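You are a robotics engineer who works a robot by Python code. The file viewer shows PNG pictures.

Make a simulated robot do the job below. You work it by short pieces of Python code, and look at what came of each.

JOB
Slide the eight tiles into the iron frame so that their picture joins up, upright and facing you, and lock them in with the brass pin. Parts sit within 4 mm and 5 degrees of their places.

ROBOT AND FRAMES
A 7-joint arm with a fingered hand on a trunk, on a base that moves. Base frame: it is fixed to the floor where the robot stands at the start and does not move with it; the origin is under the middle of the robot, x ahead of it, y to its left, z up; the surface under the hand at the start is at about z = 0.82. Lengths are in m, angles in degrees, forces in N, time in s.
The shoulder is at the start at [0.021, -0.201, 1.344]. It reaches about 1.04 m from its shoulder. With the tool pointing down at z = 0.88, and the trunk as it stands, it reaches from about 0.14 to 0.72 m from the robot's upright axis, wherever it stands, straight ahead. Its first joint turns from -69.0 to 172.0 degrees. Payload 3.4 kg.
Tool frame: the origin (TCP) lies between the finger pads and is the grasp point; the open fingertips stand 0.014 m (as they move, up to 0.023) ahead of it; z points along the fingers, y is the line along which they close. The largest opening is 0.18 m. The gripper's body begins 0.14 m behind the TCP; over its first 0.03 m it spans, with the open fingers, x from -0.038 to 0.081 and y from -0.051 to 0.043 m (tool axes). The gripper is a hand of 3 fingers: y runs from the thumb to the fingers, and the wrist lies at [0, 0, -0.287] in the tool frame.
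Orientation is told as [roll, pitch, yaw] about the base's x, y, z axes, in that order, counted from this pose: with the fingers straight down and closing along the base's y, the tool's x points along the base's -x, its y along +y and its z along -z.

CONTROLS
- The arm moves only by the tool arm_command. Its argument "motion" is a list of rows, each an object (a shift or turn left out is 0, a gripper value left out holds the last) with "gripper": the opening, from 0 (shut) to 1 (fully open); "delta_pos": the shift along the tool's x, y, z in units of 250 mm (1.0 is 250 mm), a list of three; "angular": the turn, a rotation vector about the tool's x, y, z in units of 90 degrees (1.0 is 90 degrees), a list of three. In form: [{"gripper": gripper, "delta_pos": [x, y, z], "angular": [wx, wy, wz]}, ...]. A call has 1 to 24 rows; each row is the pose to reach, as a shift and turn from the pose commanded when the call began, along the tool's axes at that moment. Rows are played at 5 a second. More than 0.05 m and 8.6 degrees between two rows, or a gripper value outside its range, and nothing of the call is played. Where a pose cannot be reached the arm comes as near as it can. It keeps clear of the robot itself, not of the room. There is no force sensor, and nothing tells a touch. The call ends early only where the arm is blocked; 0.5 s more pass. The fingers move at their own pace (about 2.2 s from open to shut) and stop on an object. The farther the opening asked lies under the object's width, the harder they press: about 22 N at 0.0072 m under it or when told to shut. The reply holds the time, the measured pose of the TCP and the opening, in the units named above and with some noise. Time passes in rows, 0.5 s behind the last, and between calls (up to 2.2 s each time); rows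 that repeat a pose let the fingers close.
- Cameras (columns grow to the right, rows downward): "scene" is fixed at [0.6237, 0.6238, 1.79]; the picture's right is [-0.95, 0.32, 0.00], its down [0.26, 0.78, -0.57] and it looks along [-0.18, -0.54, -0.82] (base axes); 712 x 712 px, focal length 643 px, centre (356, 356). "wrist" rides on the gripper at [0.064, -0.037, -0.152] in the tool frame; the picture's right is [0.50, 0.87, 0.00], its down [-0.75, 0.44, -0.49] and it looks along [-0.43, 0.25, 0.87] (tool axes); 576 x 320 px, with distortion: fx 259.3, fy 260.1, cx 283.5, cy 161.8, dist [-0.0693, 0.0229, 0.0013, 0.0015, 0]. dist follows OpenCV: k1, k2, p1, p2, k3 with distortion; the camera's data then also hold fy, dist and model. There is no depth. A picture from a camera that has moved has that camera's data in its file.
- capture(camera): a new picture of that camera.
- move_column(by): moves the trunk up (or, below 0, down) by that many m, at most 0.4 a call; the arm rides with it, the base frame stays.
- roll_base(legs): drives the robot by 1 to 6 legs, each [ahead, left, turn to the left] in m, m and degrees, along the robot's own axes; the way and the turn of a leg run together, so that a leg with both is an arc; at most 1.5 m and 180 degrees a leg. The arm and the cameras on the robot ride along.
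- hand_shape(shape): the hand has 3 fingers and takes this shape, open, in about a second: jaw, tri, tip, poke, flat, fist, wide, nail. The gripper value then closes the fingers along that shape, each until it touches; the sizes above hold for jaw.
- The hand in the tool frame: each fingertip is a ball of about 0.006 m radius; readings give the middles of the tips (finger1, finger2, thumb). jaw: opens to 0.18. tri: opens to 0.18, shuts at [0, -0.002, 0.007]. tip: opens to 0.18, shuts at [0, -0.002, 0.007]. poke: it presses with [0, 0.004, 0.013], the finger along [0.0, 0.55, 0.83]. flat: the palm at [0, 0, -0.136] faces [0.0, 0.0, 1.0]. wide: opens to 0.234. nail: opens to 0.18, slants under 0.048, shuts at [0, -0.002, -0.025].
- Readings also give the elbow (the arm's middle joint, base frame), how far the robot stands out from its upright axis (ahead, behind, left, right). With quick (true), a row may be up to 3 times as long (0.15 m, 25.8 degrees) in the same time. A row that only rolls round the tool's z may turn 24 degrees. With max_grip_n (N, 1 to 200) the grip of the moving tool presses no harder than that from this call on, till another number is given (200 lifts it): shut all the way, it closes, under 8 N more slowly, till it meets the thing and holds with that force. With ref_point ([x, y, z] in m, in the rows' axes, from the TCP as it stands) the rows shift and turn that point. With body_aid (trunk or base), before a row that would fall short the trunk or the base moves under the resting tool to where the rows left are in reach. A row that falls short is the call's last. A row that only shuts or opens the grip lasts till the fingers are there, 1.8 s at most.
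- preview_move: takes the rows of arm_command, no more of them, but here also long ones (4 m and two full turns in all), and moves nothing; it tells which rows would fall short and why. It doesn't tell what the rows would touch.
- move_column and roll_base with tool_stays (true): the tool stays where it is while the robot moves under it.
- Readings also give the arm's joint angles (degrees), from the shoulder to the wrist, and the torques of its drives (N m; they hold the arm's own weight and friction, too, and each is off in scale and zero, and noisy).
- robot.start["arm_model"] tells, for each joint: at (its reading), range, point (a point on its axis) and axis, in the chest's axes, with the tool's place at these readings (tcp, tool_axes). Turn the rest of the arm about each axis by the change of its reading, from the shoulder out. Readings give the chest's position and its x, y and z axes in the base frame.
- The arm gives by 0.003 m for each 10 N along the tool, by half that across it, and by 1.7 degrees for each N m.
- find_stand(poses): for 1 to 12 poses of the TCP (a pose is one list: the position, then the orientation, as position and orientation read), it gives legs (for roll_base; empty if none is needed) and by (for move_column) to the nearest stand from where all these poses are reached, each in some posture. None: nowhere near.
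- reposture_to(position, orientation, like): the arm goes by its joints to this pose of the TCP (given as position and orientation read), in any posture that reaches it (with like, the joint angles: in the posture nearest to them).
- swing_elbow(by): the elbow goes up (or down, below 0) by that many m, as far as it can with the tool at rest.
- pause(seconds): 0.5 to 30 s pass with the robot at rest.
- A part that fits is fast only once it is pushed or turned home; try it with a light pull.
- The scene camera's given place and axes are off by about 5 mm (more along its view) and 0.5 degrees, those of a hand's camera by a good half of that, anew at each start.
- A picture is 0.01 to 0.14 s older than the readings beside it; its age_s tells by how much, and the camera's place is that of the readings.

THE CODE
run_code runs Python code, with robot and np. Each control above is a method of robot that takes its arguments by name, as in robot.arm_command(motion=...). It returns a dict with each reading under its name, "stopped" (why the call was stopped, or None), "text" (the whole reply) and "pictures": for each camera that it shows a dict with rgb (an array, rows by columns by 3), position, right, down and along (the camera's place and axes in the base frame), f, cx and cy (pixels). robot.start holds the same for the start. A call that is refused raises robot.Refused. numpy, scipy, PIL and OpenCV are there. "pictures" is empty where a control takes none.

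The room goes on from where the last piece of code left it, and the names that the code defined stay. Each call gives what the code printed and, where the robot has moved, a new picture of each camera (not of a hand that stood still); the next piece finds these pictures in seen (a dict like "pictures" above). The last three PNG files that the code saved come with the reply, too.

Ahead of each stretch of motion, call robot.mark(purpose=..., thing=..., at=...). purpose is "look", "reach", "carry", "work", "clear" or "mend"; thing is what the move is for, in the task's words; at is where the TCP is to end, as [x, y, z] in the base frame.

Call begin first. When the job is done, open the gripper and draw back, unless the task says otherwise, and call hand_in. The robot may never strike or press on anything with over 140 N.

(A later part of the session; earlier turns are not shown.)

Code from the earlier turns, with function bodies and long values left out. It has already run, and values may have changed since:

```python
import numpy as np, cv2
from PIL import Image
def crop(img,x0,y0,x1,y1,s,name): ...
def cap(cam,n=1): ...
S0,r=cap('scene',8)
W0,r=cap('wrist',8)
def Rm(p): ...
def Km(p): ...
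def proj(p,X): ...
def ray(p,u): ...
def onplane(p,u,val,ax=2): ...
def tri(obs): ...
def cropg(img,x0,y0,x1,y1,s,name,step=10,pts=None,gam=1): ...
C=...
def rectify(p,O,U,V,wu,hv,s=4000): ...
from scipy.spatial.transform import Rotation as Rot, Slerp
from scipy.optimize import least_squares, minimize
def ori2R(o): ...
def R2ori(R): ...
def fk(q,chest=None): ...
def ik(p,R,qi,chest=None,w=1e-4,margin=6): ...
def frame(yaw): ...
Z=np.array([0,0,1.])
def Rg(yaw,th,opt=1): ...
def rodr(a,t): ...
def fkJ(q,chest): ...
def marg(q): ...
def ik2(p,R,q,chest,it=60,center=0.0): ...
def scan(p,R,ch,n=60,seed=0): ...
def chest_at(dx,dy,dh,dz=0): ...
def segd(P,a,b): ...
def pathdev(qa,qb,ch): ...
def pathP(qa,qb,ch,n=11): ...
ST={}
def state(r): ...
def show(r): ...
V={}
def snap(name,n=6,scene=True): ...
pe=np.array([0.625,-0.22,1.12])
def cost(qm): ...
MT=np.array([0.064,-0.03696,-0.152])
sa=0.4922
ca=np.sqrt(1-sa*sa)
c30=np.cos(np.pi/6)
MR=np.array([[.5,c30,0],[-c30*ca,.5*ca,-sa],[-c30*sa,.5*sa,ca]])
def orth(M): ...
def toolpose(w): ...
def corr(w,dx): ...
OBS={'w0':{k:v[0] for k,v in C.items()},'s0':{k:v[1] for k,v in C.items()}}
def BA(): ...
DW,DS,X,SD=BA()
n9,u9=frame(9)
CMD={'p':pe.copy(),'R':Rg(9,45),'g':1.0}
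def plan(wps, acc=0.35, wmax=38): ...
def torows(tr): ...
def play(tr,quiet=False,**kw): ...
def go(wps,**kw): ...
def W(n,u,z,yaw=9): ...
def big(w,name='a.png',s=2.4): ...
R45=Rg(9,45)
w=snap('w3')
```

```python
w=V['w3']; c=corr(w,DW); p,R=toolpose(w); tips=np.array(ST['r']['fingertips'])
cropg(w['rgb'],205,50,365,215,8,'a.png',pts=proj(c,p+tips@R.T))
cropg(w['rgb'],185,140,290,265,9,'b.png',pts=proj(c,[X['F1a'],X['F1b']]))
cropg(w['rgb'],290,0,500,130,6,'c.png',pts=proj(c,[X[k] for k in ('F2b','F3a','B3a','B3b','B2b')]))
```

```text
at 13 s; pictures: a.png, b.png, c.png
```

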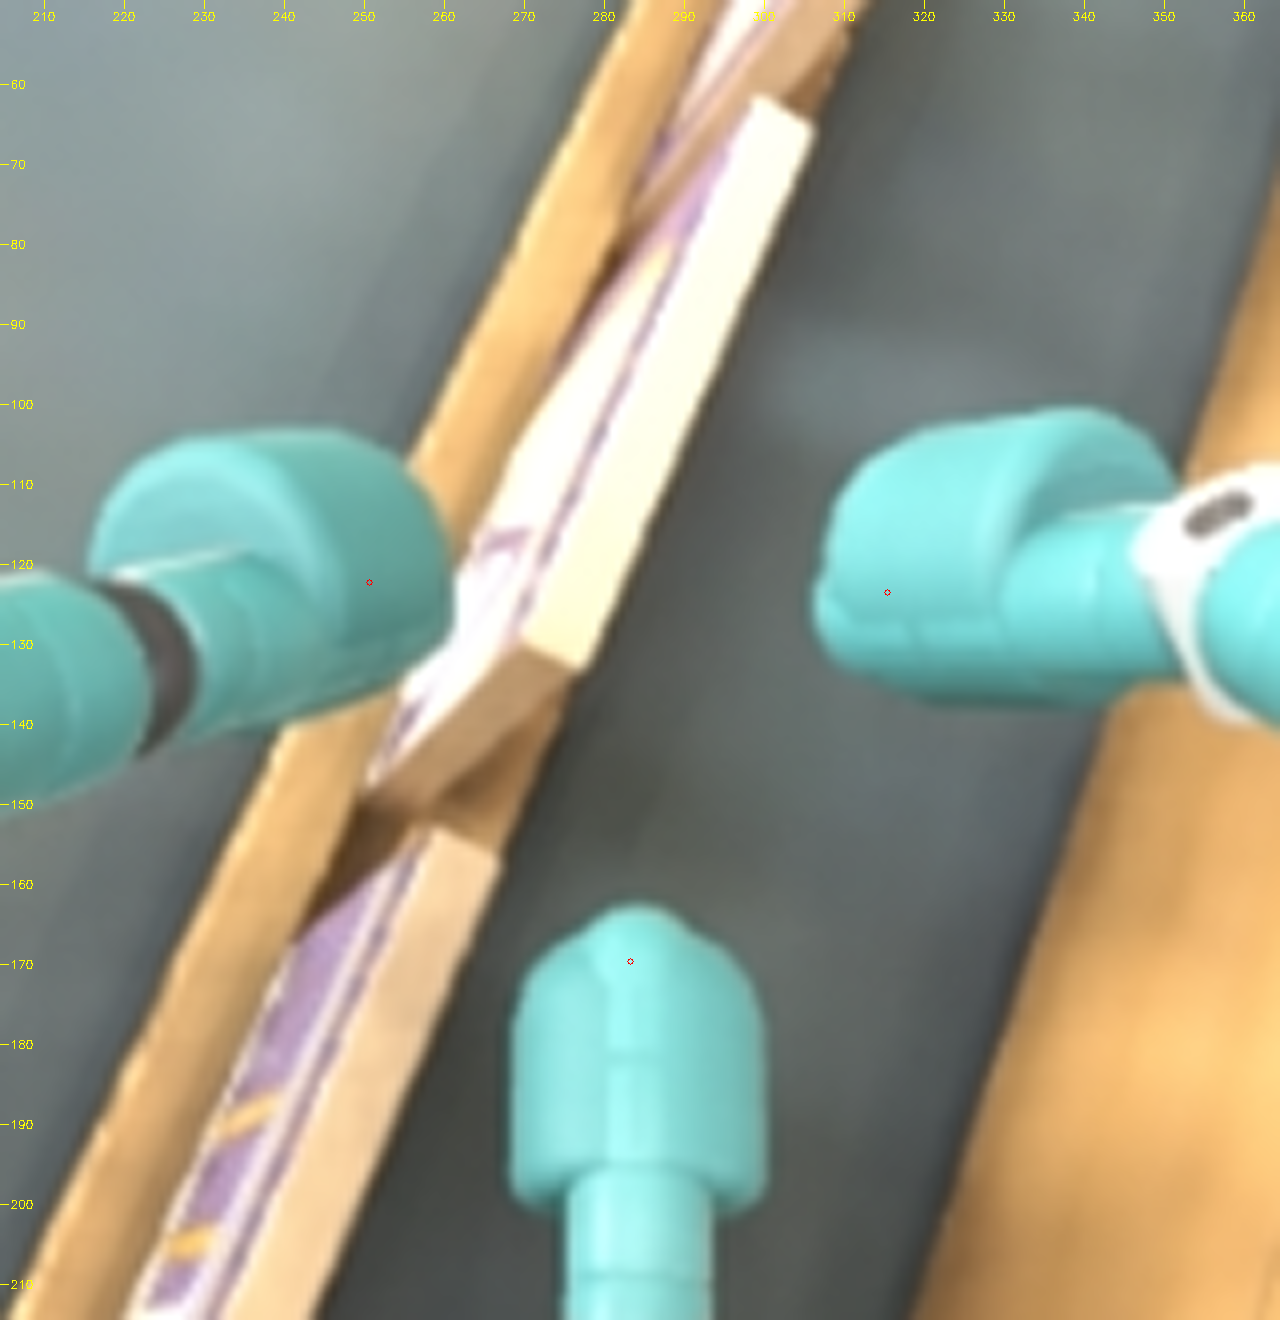

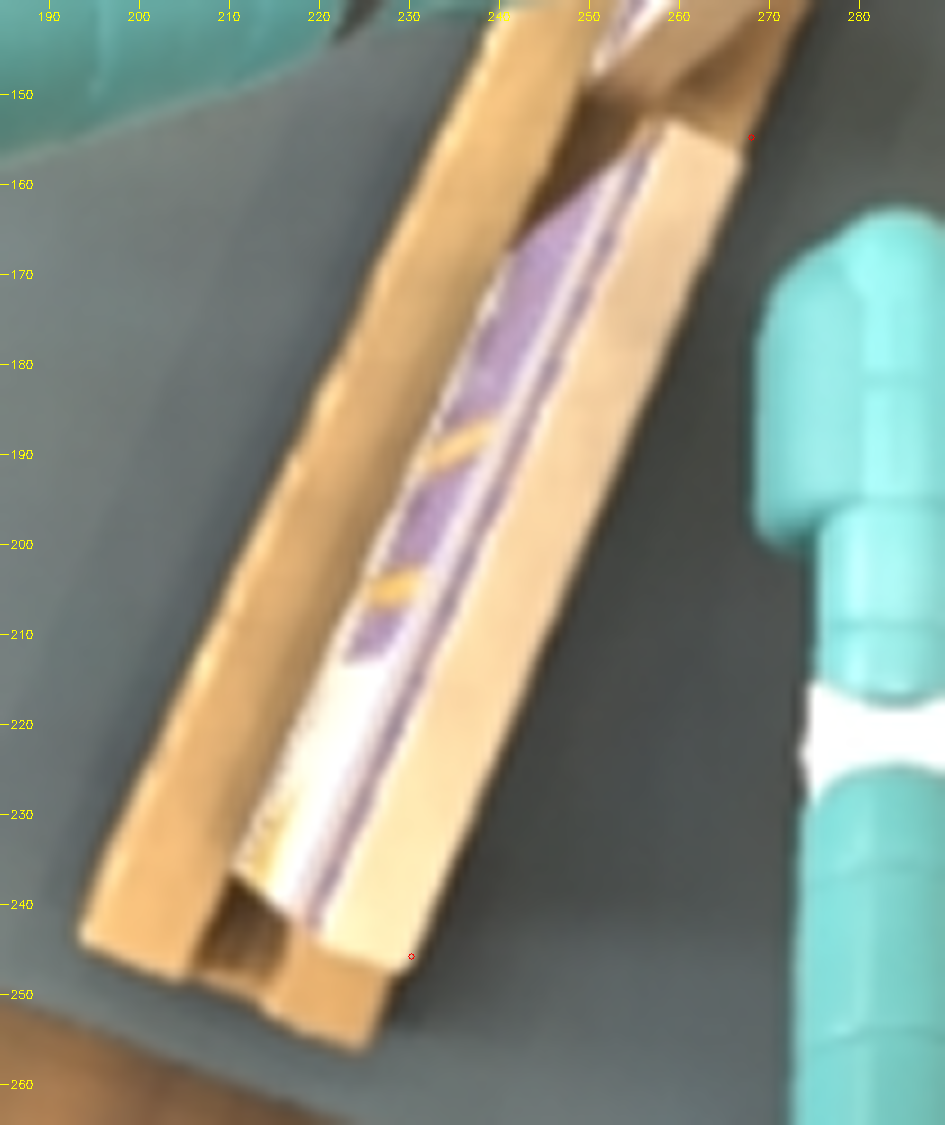

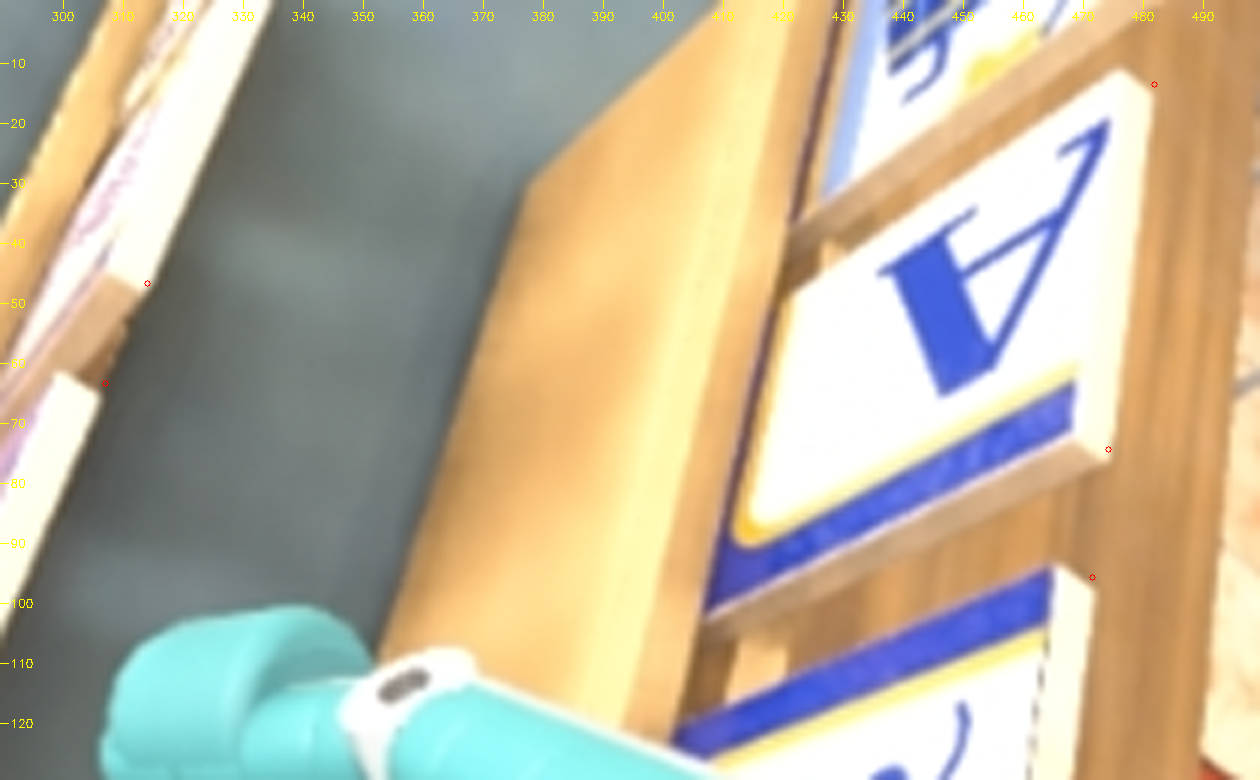

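```python
OBS['w3']={'F2b':(306,65.7),'F2a':(277.3,133.3),'F1b':(267,157),'F1a':(229.7,247.3),'F3a':(313.3,48.7),'B3b':(482,15),'B3a':(474,76.7),'B2b':(472,97.5),'rb_fbb':(378,30),'rf_fta':(193,243.7),'rf_bta':(225,256.3)}
OBS['w2'].update({'rf_fta':(230.3,188.3),'rf_bta':(249.3,196.5)})
OBS['s0'].update({'rf_bta':(194,296)}); OBS['w1'].update({'rf_fta':(183,110.5),'rf_bta':(179.5,119.5)}); OBS['w0'].update({'rf_bta':(204,171)})
DW,DS,X,SD=BA()
def nuz(P,yaw=9):
    a,b=frame(yaw); P=np.atleast_2d(P); return np.c_[P@a,P@b,P[:,2]].round(4)
for k in X: print(k,nuz(X[k])[0],(SD[k]*1e3).round(1))
c=corr(V['w3'],DW)
print(nuz(onplane(c,[(299,61.5),(270,129.3),(258.7,152.5),(220.3,243),(306.7,44.7)],X['F2a'][2])))
print(nuz(onplane(c,[(205.5,248.3),(215,252.5),(193,243.7),(225,256.3)],X['rf_bta'][2])))
p,R=toolpose(V['w3']); print(proj(c,p+tips@R.T), nuz(p))
```

```text
rms 0.35144978798753307 wrist [ 1.4 -1.  -2. ] [-0.16 -0.2  -0.15] sd [0.6 0.5 2.6] [0.05 0.06 0.15] scene [2.7 7.2 1.5] [-0.42 -0.25  0.22]
B1a [ 0.7361 -0.3004  0.9873] [1.2 1.5 2.3]
B1b [ 0.7358 -0.2254  0.988 ] [1.  1.5 2.3]
B2a [ 0.7355 -0.2031  0.9885] [1.  1.5 2.3]
B2b [ 0.7357 -0.1281  0.9886] [0.9 1.5 2.3]
B3a [ 0.7357 -0.106   0.9882] [0.9 1.6 2.3]
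B3b [ 0.7357 -0.0309  0.9886] [0.9 1.6 2.3]
B4a [ 0.7353 -0.0086  0.9886] [1.  1.6 2.3]
B4b [0.7352 0.0668 0.9885] [1.  1.6 2.4]
F1a [ 0.6162 -0.3005  0.9148] [1.  1.3 2.5]
F1b [ 0.6158 -0.2258  0.9144] [0.9 1.3 2.4]
F2a [ 0.6159 -0.2036  0.9151] [0.9 1.3 2.4]
F2b [ 0.6158 -0.129   0.9153] [0.9 1.4 2.5]
F3a [ 0.6157 -0.107   0.915 ] [0.8 1.5 2.5]
F3b [ 0.6152 -0.0309  0.9159] [0.9 1.4 2.4]
F4a [ 0.6157 -0.009   0.9155] [0.9 1.4 2.5]
F4b [0.6154 0.0662 0.9157] [0.9 1.4 2.5]
basec [0.4956 0.0709 0.8348] [1.1 1.4 2.8]
hole0 [0.4458 0.0842 0.8736] [1.1 1.4 2.7]
hole1 [0.4464 0.0858 0.9569] [1.  1.4 2.6]
knob [ 0.4422 -0.2724  1.0128] [1.  1.2 2.6]
mat [0.5207 0.0178 0.8273] [0.9 1.3 2.6]
matfar [ 0.7812 -0.3216  0.8271] [1.5 1.7 2.8]
rb_bta [ 0.7478 -0.3113  0.9228] [1.2 1.6 2.5]
rb_fba [ 0.7156 -0.3118  0.8321] [1.8 1.5 3.2]
rb_fbb [0.716  0.0759 0.8312] [1.  1.6 2.4]
rb_fta [ 0.717  -0.3119  0.9235] [1.7 1.5 3.1]
rb_ftb [0.7161 0.0779 0.9223] [1.  1.6 2.5]
rf_bta [ 0.6282 -0.3132  0.8486] [1.1 1.3 2.7]
rf_fta [ 0.5949 -0.3121  0.8629] [1.1 1.3 4.3]
[[ 0.608  -0.1294  0.9151]
 [ 0.6088 -0.2036  0.9151]
 [ 0.608  -0.226   0.9151]
 [ 0.6086 -0.3001  0.9151]
 [ 0.6082 -0.1077  0.9151]]
[[ 0.6082 -0.3128  0.8486]
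 [ 0.6181 -0.3132  0.8486]
 [ 0.5958 -0.313   0.8486]
 [ 0.6284 -0.3132  0.8486]]
[[314.4373007  126.16647823]
 [282.16381448 172.15792445]
 [249.32056209 124.77603978]] [[ 0.6144 -0.2286  0.9561]]
at 13 s; pictures: none, as the robot has not moved
```

```python
OBS['w1'].pop('rf_fta')
TIP=[((0.0206,0.0126,0.0073),(315.3,125.5)),((-0.0212,0.012,0.0075),(284.3,171))]
def camtool(dx):
    return corr(dict(position=MT,right=MR[0],down=MR[1],along=MR[2],f=259.3,fy=260.1,cx=283.5,cy=161.8,dist=W0['dist']),dx)
d=np.linalg.norm(np.array([-0.0825,0.0481,0.007])-MT); TIP.append(((-0.0825,0.0481,0.007),(284.2,232.3+0.006/d*260*1.09)))
def viewcam(v,dw,dv):
    p,R=toolpose(V[v]); R=Rot.from_rotvec(dv[3:]).as_matrix()@R; p=p+dv[:3]; o=dict(V[v])
    o['position']=p+R@MT; o['right'],o['down'],o['along']=MR@R.T; return corr(o,dw)
def BA2(sp=.0006,sr=.1,verbose=True):
    names=sorted({n for o in OBS.values() for n in o if sum(n in q for q in OBS.values())>1})
    X0=np.array([tri([(V[v],o[n]) for v,o in OBS.items() if n in o])[0] for n in names]); wv=[v for v in OBS if 'dist' in V[v]]; m=12+6*len(wv)
    IDX={v:[i for i,n in enumerate(names) if n in o] for v,o in OBS.items()}; UV={v:np.array([OBS[v][names[i]] for i in IDX[v]]) for v in OBS}
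    def f(x):
        X=x[m:].reshape(-1,3); dv=x[12:m].reshape(-1,6)
        r=[x[:3]/.003*.3,x[3:6]/np.radians(.3)*.3,x[6:9]/.005*.3,x[9:12]/np.radians(.5)*.3,(dv[:,:3]/sp*.3).ravel(),(dv[:,3:]/np.radians(sr)*.3).ravel()]
        ct=camtool(x[:6]); r.append((proj(ct,[t[0] for t in TIP])-np.array([t[1] for t in TIP])).ravel()*.5)
        for v in OBS:
            c=viewcam(v,x[:6],dv[wv.index(v)]) if v in wv else corr(V[v],x[6:12])
            r.append((proj(c,X[IDX[v]])-UV[v]).ravel())
        return np.concatenate(r)
    s=least_squares(f,np.r_[np.zeros(m),X0.ravel()],x_scale=1e-3,loss='soft_l1',f_scale=.8)
    sd=np.sqrt(np.diag(np.linalg.inv(s.jac.T@s.jac)))*.3
    print('rms',np.sqrt(np.mean(s.fun[m:]**2)).round(3),'wrist',(s.x[:3]*1e3).round(1),np.degrees(s.x[3:6]).round(2),'sd',(sd[:3]*1e3).round(1),np.degrees(sd[3:6]).round(2),'scene',(s.x[6:9]*1e3).round(1),np.degrees(s.x[9:12]).round(2),'tipres',(s.fun[m:m+2*len(TIP)]*2).round(1))
    dv=dict(zip(wv,s.x[12:m].reshape(-1,6)))
    for v in wv: print('  ',v,(dv[v][:3]*1e3).round(1),np.degrees(dv[v][3:]).round(2))
    return s.x[:6],s.x[6:12],dict(zip(names,s.x[m:].reshape(-1,3))),dict(zip(names,sd[m:].reshape(-1,3))),dv
DW,DS,X,SD,DV=BA2()
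for k in X: print(k,nuz(X[k])[0],(SD[k]*1e3).round(1))
print(nuz(toolpose(V['w3'])[0]+DV['w3'][:3]),nuz(CMD['p']))
```

```text
rms 0.221 wrist [ 0.5  0.4 -6.1] [ 0.   -0.25 -0.01] sd [0.4 0.4 1.3] [0.08 0.09 0.15] scene [0.3 4.1 0.6] [-0.36 -0.12  0.21] tipres [-0.   0.  -0.5 -0.3  0.4  0.3]
   w0 [-0.2 -0.1 -0.4] [ 0.   -0.05  0.04]
   w1 [ 0.2  0.4 -0.3] [ 0.    0.04 -0.01]
   w2 [ 0.3 -0.9  0.3] [ 0.02 -0.02 -0.01]
   w3 [-0.3  0.4  0.5] [-0.02  0.09 -0.  ]
B1a [ 0.7348 -0.3031  0.9901] [0.9 0.8 1.5]
B1b [ 0.7346 -0.2279  0.9909] [0.9 0.9 1.4]
B2a [ 0.7342 -0.2056  0.9914] [0.9 0.9 1.4]
B2b [ 0.7343 -0.1304  0.992 ] [0.9 0.9 1.3]
B3a [ 0.7343 -0.1082  0.9917] [0.9 1.  1.3]
B3b [ 0.7344 -0.0332  0.9922] [1.  1.1 1.3]
B4a [ 0.7341 -0.0111  0.9919] [1.1 1.1 1.4]
B4b [0.7341 0.0643 0.9919] [1.2 1.2 1.4]
F1a [ 0.6143 -0.3026  0.918 ] [0.7 0.7 1.6]
F1b [ 0.614  -0.2279  0.918 ] [0.7 0.8 1.5]
F2a [ 0.6141 -0.2057  0.9188] [0.7 0.8 1.5]
F2b [ 0.6139 -0.1314  0.9195] [0.7 1.  1.5]
F3a [ 0.6139 -0.1095  0.9194] [0.8 1.  1.5]
F3b [ 0.6139 -0.0333  0.9195] [0.9 1.  1.5]
F4a [ 0.6144 -0.0114  0.9191] [0.9 1.1 1.5]
F4b [0.6142 0.0639 0.9195] [1.  1.2 1.5]
basec [0.4942 0.0686 0.8386] [1.  1.4 1.8]
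hole0 [0.4446 0.0818 0.8774] [1.  1.4 1.7]
hole1 [0.4454 0.0835 0.9607] [1.  1.3 1.5]
knob [ 0.441  -0.274   1.0168] [0.7 0.7 1.6]
mat [0.5193 0.0156 0.8313] [0.9 1.2 1.6]
matfar [ 0.7793 -0.3244  0.8299] [1.2 1.  2. ]
rb_bta [ 0.7462 -0.3142  0.9254] [1.  0.9 1.7]
rb_fba [ 0.7139 -0.3143  0.8348] [1.4 0.9 2.4]
rb_fbb [0.7144 0.0734 0.8352] [1.1 1.3 1.6]
rb_fta [ 0.716  -0.3146  0.9254] [1.3 0.9 2.2]
rb_ftb [0.7149 0.0756 0.9261] [1.2 1.3 1.5]
rf_bta [ 0.6261 -0.3152  0.8519] [0.8 0.7 1.8]
rf_fta [ 0.5934 -0.315   0.8476] [0.8 0.8 3.4]
[[ 0.6142 -0.2281  0.9565]] [[ 0.6147 -0.228   0.955 ]]
at 13 s; pictures: none, as the robot has not moved
```

```python
cs=corr(V['w3_s'],DS); p,R=toolpose(V['w3']); p=p+DV['w3'][:3]
def toolplane(c,uv,p,R,nrm):
    d=ray(c,uv)@R; o=R.T@(c['position']-p); t=-(o@nrm)/(d@nrm); return o+d*t[:,None]
print(toolplane(cs,[(191,204),(225,235.7),(222.3,266),(217.5,277),(231.3,277.5),(231,289),(217.3,289),(224,292.5),(219,250),(228,250)],p,R,np.array([1,0,0.])).round(4))
cropg(V['w3_s']['rgb'],175,220,245,310,12,'a.png',pts=proj(cs,p+tips@R.T))
# rectified views of the frame from the scene camera
for z in (0.877,0.960,1.043):
    pass
print(nuz(onplane(cs,[(380.5,413),(381.7,386.8),(383.3,356.2)],0.96),11))
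h=np.array([onplane(cs,[(380.5,413)],z)[0] for z in (0.8774,)]); print(h)
for uv in [(381.7,386.8),(383.3,356.2)]:
    d=ray(cs,uv)[0]; t=((h[0]-cs['position'])[:2]@d[:2])/(d[:2]@d[:2]); print(cs['position']+d*t)
print(nuz(onplane(cs,[(383.3,356.2),(513.5,545.5),(522.7,539.5),(519,552),(527.5,546.5),(376,355),(384,351.5)],1.04),11))
```

```text
[[ 0.     -0.0306 -0.1383]
 [ 0.     -0.0641 -0.0719]
 [ 0.     -0.041  -0.0262]
 [ 0.     -0.0266 -0.0117]
 [ 0.     -0.0481 -0.0029]
 [ 0.     -0.0404  0.0151]
 [ 0.     -0.0188  0.007 ]
 [ 0.     -0.0271  0.0165]
 [ 0.     -0.0458 -0.053 ]
 [ 0.     -0.06   -0.048 ]]
[[0.4726 0.1056 0.96  ]
 [0.4478 0.0675 0.96  ]
 [0.4167 0.0205 0.96  ]]
[[0.42573538 0.15058718 0.8774    ]]
[0.42610759 0.15043223 0.95775258]
[0.42622847 0.15038206 1.03959216]
[[0.4472 0.0665 1.04  ]
 [0.4535 0.3733 1.04  ]
 [0.4397 0.373  1.04  ]
 [0.4527 0.3826 1.04  ]
 [0.44   0.3824 1.04  ]
 [0.4551 0.0596 1.04  ]
 [0.4422 0.0601 1.04  ]]
at 13 s; pictures: a.png
```

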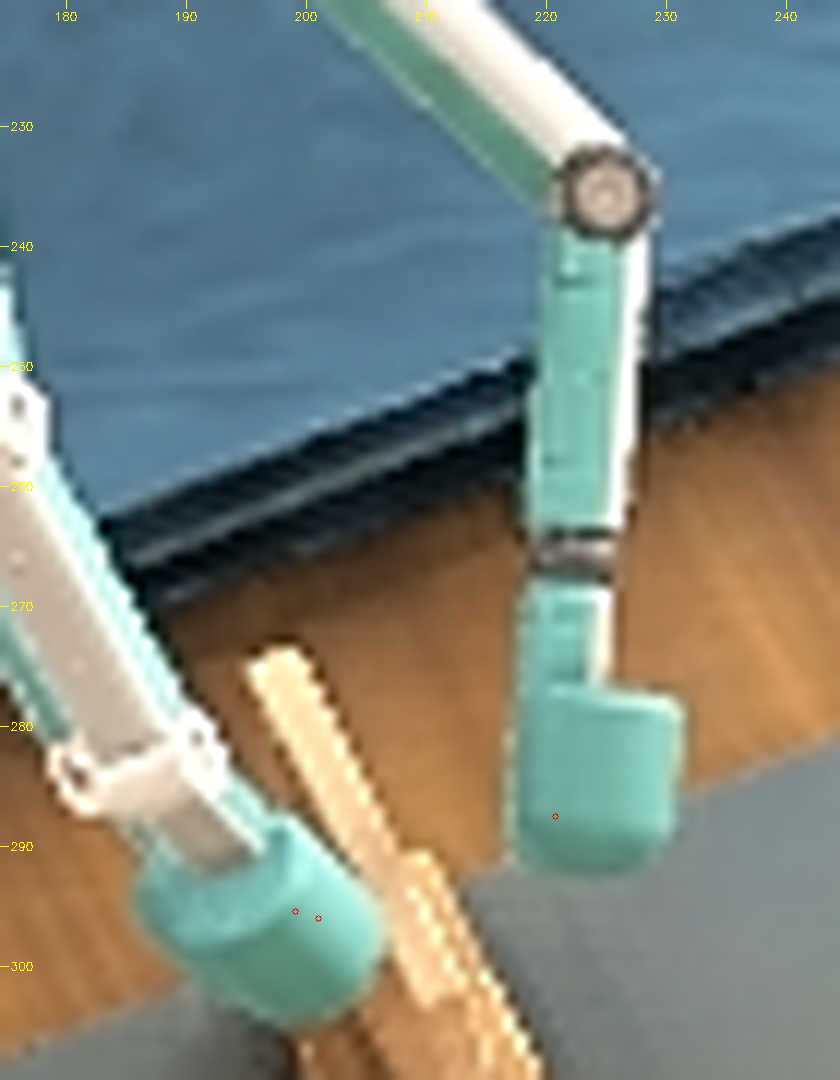

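```python
pg=W(0.614,-0.1915,0.8875)
robot.mark(purpose='reach',thing='tile with the first A',at=pg.tolist())
tr=plan([dict(p=pg+W(0,-0.012,0.02),g=0.19,v=.1,r=.015),dict(p=pg,g=0.17,v=.05)])
tr+=[(pg,R45,g) for g in (0.13,0.09,0.0,0.0)]
r=play(tr)
w=snap('w4'); big(w)
cropg(V['w4_s']['rgb'],160,250,290,400,7,'b.png')
```

```text
t 16.0 stop None pos [0.6376, -0.0944, 0.8877] ori [0.0, 45.1, -81.3] gap 0.0172 
  q [46.2, 51.7, -57.1, 89.1, 105.8, -64.9, 20.5] elbow [0.3478, -0.4555, 1.1772] 
  tq [13.89, 9.4, 13.64, 2.52, -0.14, 0.51, 0.05] tips [[0.0034, 0.0042, 0.0039], [-0.0044, 0.004, 0.0041], [0.0, -0.0117, 0.0049]]
  rows 11 cam-cmd mm [ 1.2 -1.3  0.2] deg [ 0.1   0.02 -0.3 ]
at 16 s; pictures: scene, wrist, a.png, b.png
```

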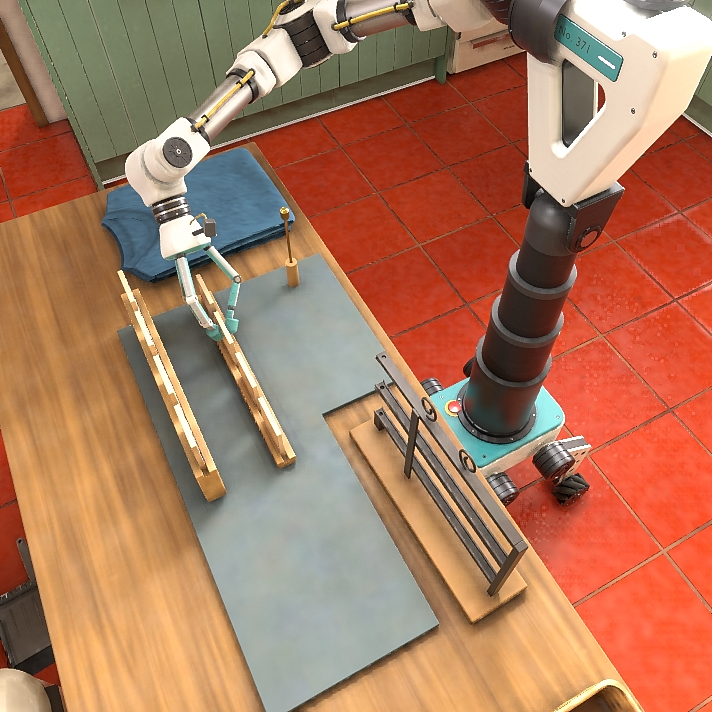

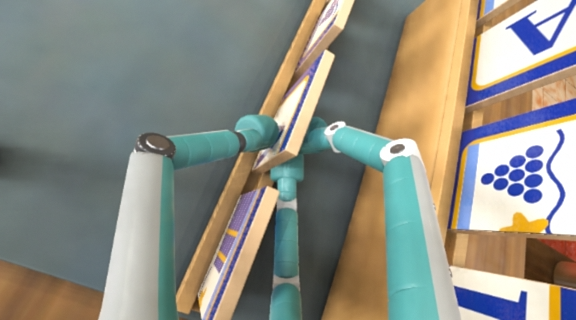

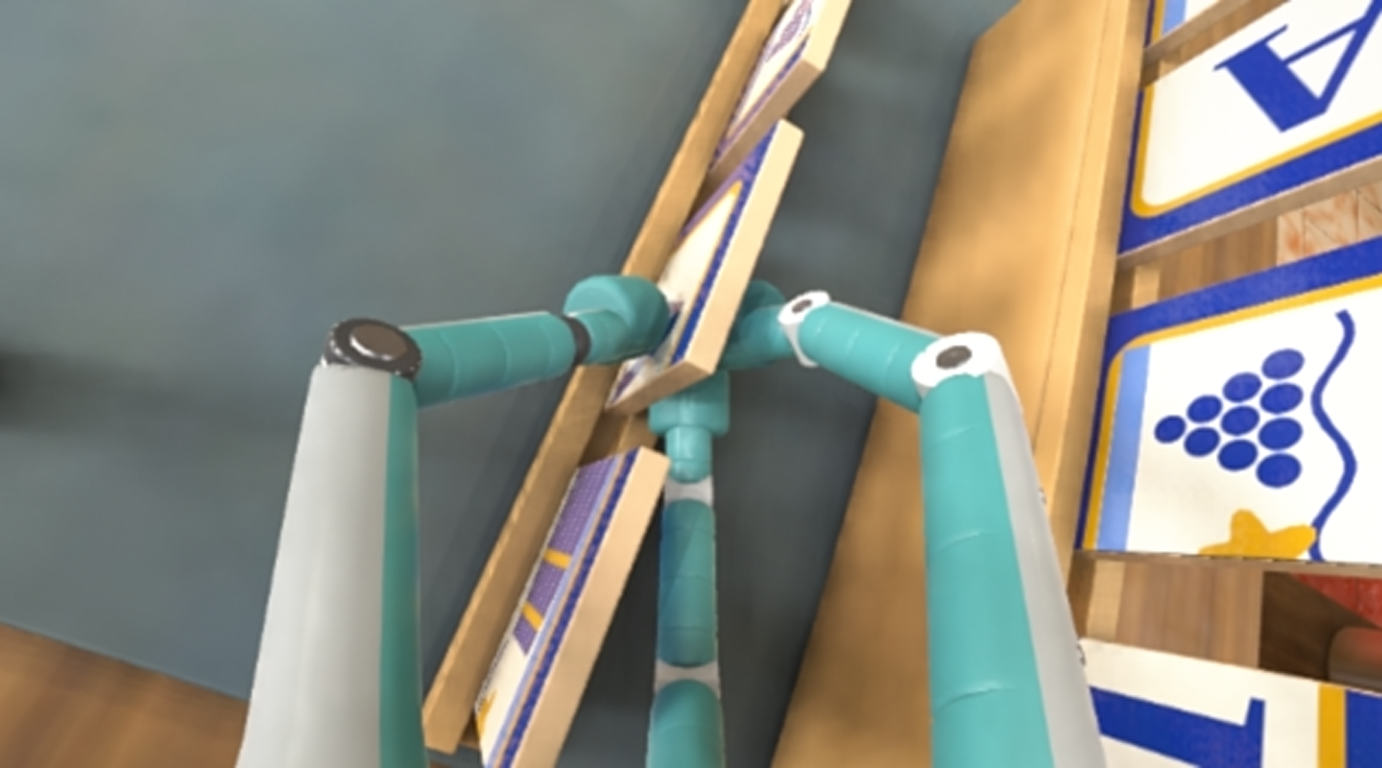

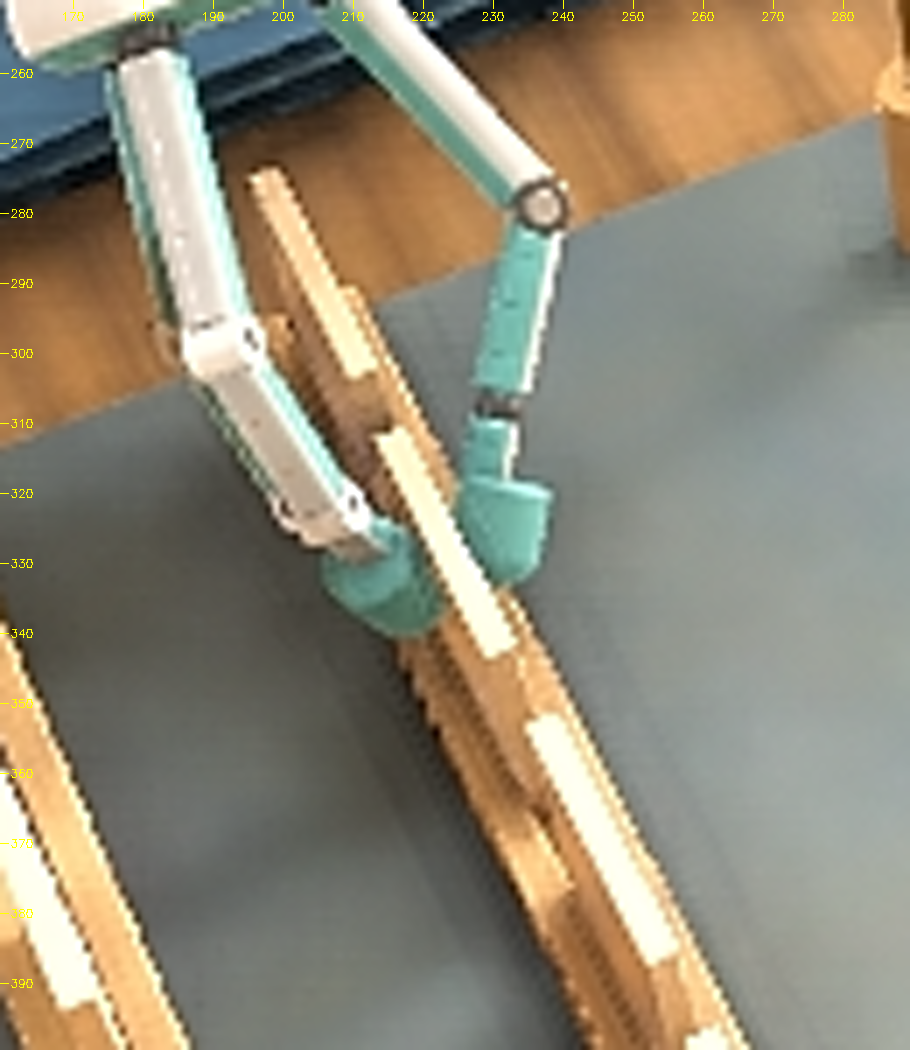

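```python
w=V['w4']; c=corr(w,DW); p,R=toolpose(w); tips=np.array(ST['r']['fingertips'])
cropg(w['rgb'],230,10,365,215,6,'a.png',pts=proj(c,np.r_[p+tips@R.T,[X['F2a'],X['F2b'],X['F1b'],X['F3a']]]))
a=cropg(V['w4_s']['rgb'],200,300,250,375,12,'b.png'); b=cropg(V['w3_s']['rgb'],200,300,250,375,12,'b.png'); Image.fromarray(np.hstack([a,b])).save('b.png')
```

```text
at 16 s; pictures: a.png, b.png
```

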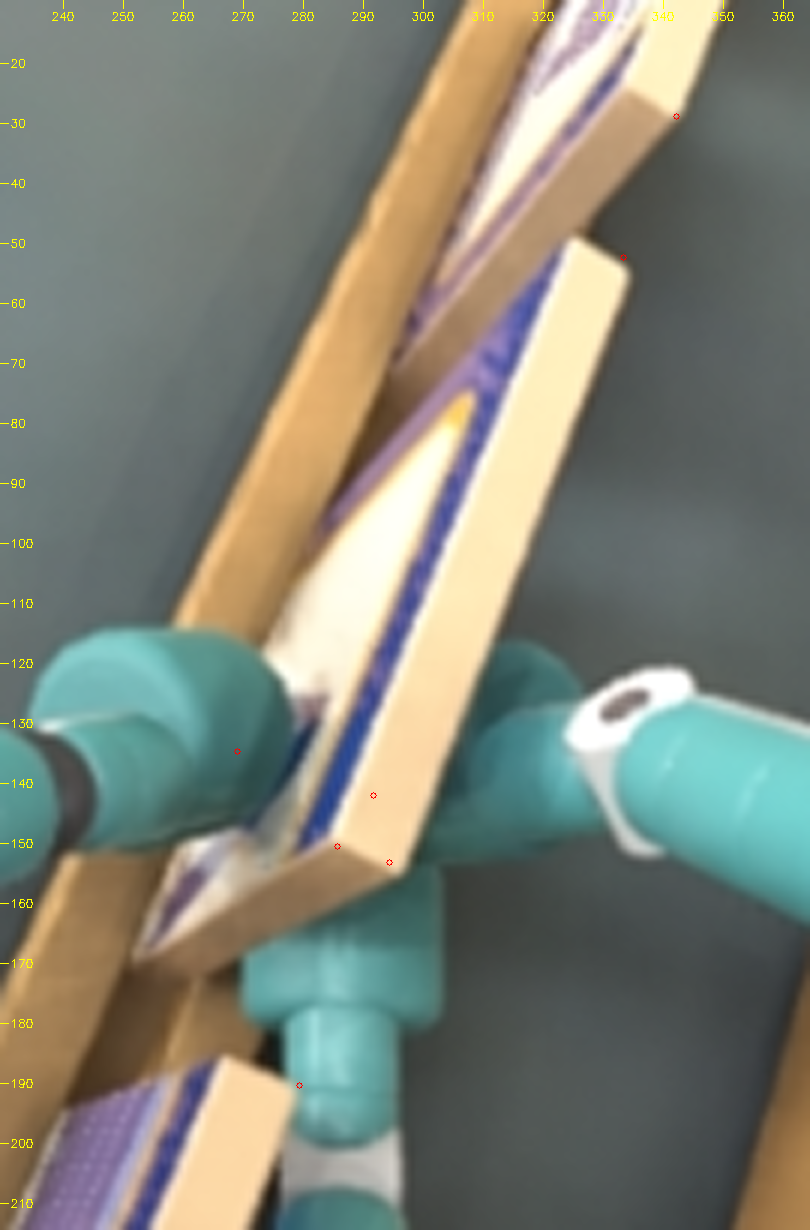

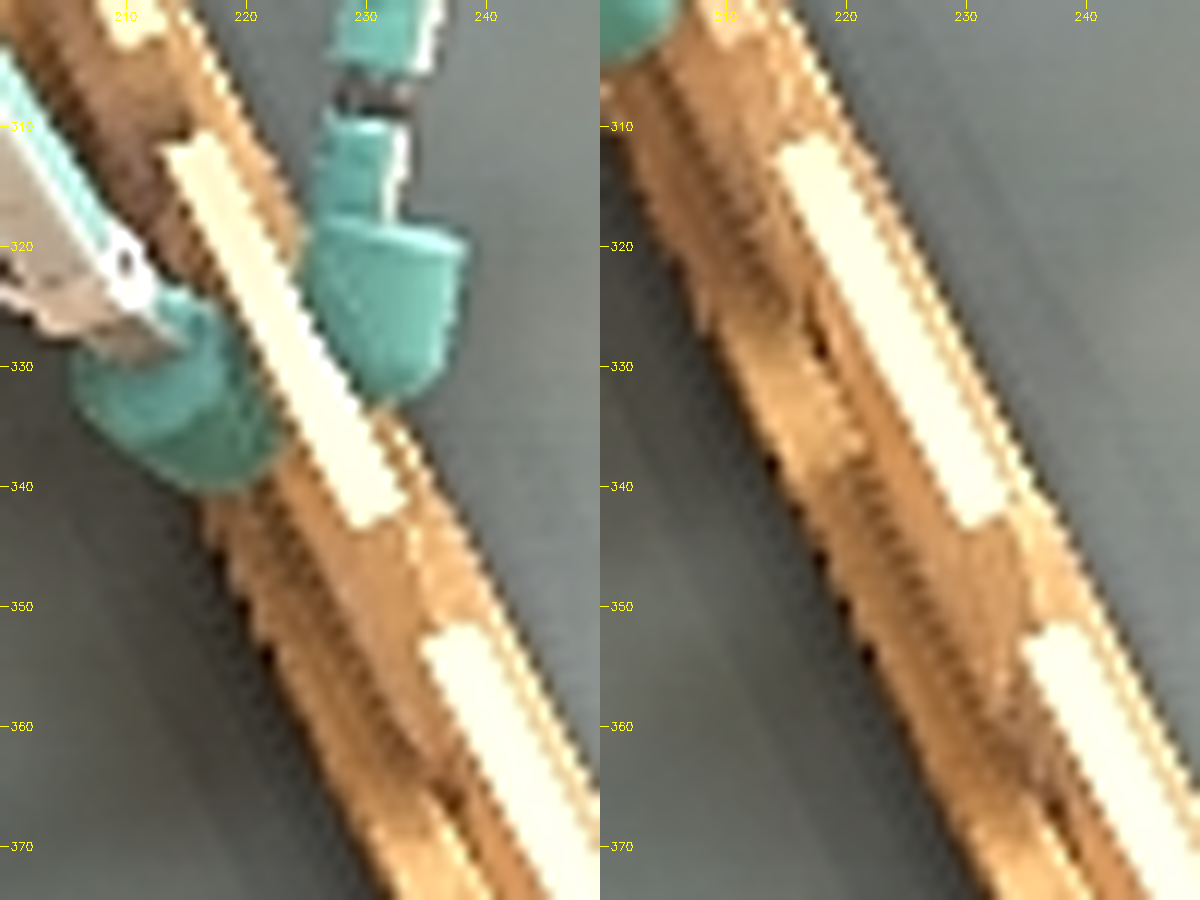

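```python
YF=11.1
def F(n,u,z): return W(n,u,z,YF)
RF=Rg(YF,45)
def camat(p,R):
    o=dict(W0); o['position']=p+R@MT; o['right'],o['down'],o['along']=MR@R.T; return corr(o,DW)
hn,hu,_=nuz(np.array([0.426,0.1505,0.958]),YF)[0]; print(hn,hu)
ends=[F(hn,hu-.007,z) for z in (0.877,0.958,1.04)]+[F(hn,hu+.05,z) for z in (0.877,0.958,1.04)]
for n,u,z in ((0.51,-0.04,1.03),(0.50,-0.02,1.05),(0.4505,-0.035,1.005),(0.4505,-0.015,1.005)):
    print(n,u,z,proj(camat(F(n,u,z),RF),ends).round().astype(int).tolist())
```

```text
0.447 0.0657
0.51 -0.04 1.03 [[227, 86], [239, 50], [262, -15], [245, 54], [261, 12], [289, -60]]
0.5 -0.02 1.05 [[225, 109], [236, 80], [256, 30], [243, 76], [257, 41], [283, -17]]
0.4505 -0.035 1.005 [[272, 104], [298, 72], [347, 12], [288, 69], [317, 30], [367, -38]]
0.4505 -0.015 1.005 [[266, 118], [291, 88], [339, 32], [283, 81], [311, 44], [360, -22]]
at 16 s; pictures: none, as the robot has not moved
```

```python
robot.mark(purpose='carry',thing='tile with the first A',at=F(0.4505,0.054,1.005).tolist())
r=go([dict(p=pg+Z*0.015,v=.05),dict(p=pg+Z*0.095,v=.15,r=.03),dict(p=F(0.50,-0.05,1.03),R=RF,v=.16)])
w=snap('w5'); big(w)
cropg(V['w5_s']['rgb'],260,240,440,450,5,'b.png')
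cropg(w['rgb'],200,0,365,200,6,'c.png',gam=.8)
```

```text
t 19.0 stop None pos [0.4998, 0.0476, 1.0287] ori [0.0, 45.0, -79.3] gap 0.0176 
  q [52.8, 54.4, -61.2, 127.1, 91.8, -59.7, 60.8] elbow [0.3541, -0.4669, 1.2064] 
  tq [10.69, 5.58, 13.64, 2.44, -0.52, 1.18, 0.07] tips [[0.0043, 0.003, 0.0036], [-0.0043, 0.0031, 0.0041], [0.0008, -0.0118, 0.005]]
  rows 13 cam-cmd mm [-0.5  0.4 -1.3] deg [ 0.  -0.  -0.4]
at 19 s; pictures: scene, wrist, a.png, b.png, c.png
```

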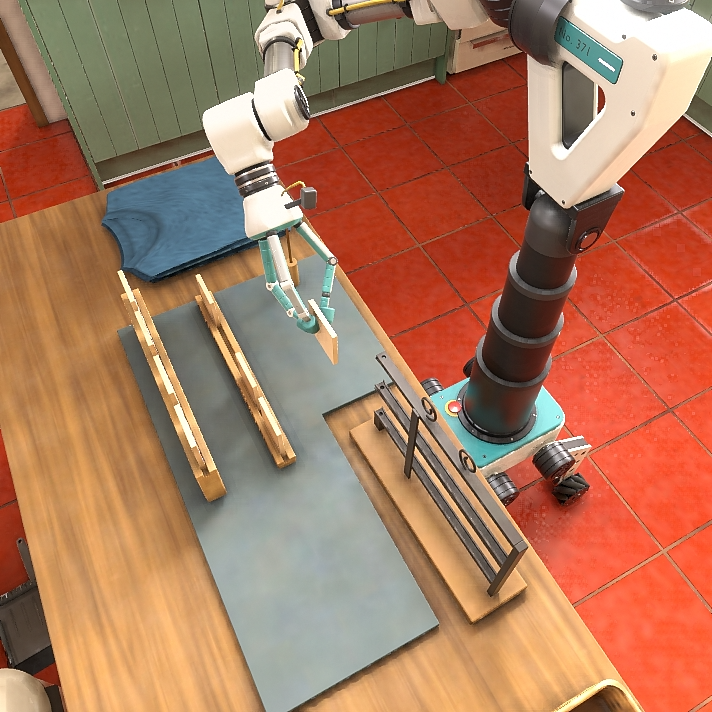

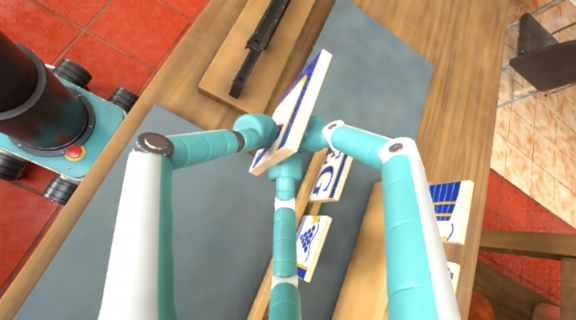

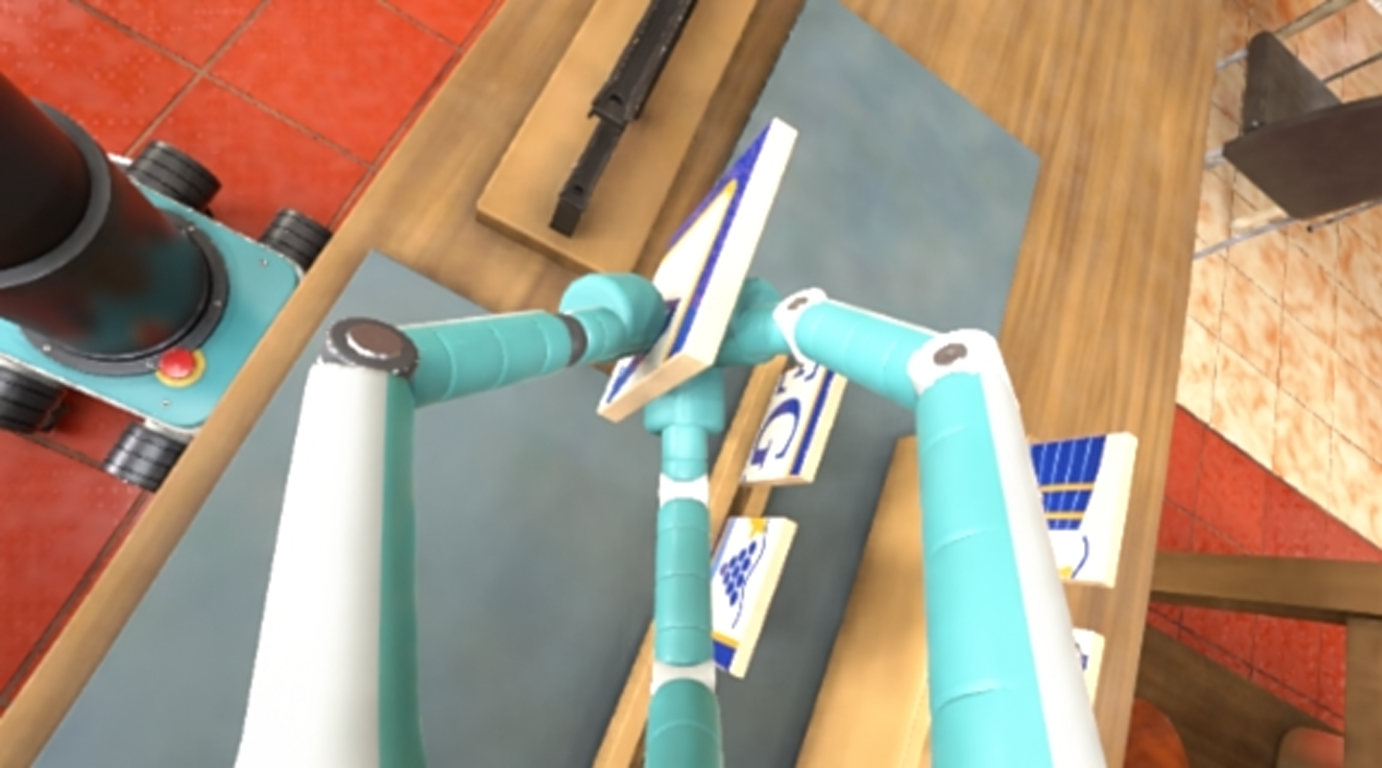

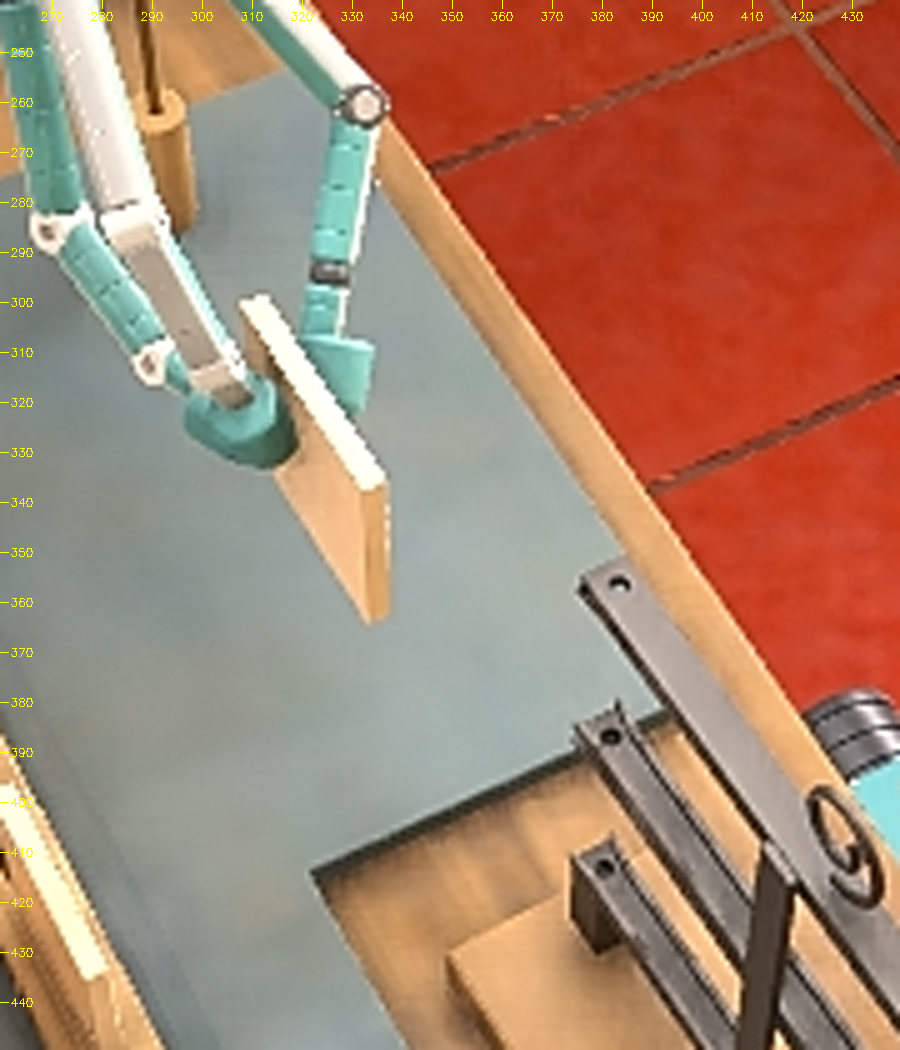

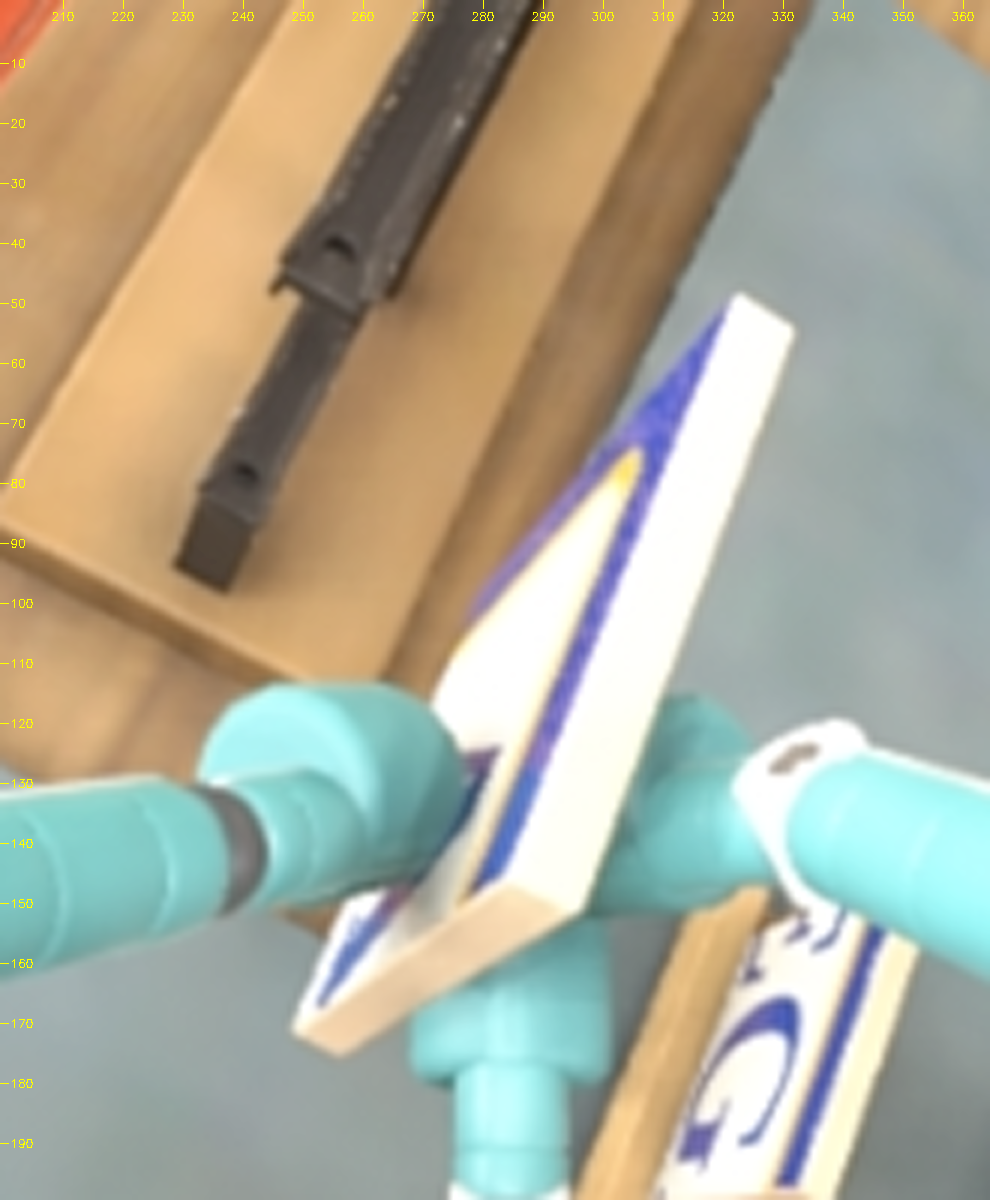

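```python
w=V['w5']
cropg(w['rgb'],190,0,310,120,10,'a.png',gam=.65)
cropg(w['rgb'],285,140,490,295,6,'b.png')
cropg(S0['rgb'],365,345,405,435,14,'c.png',step=5,gam=.8)
```

```text
at 19 s; pictures: a.png, b.png, c.png
```

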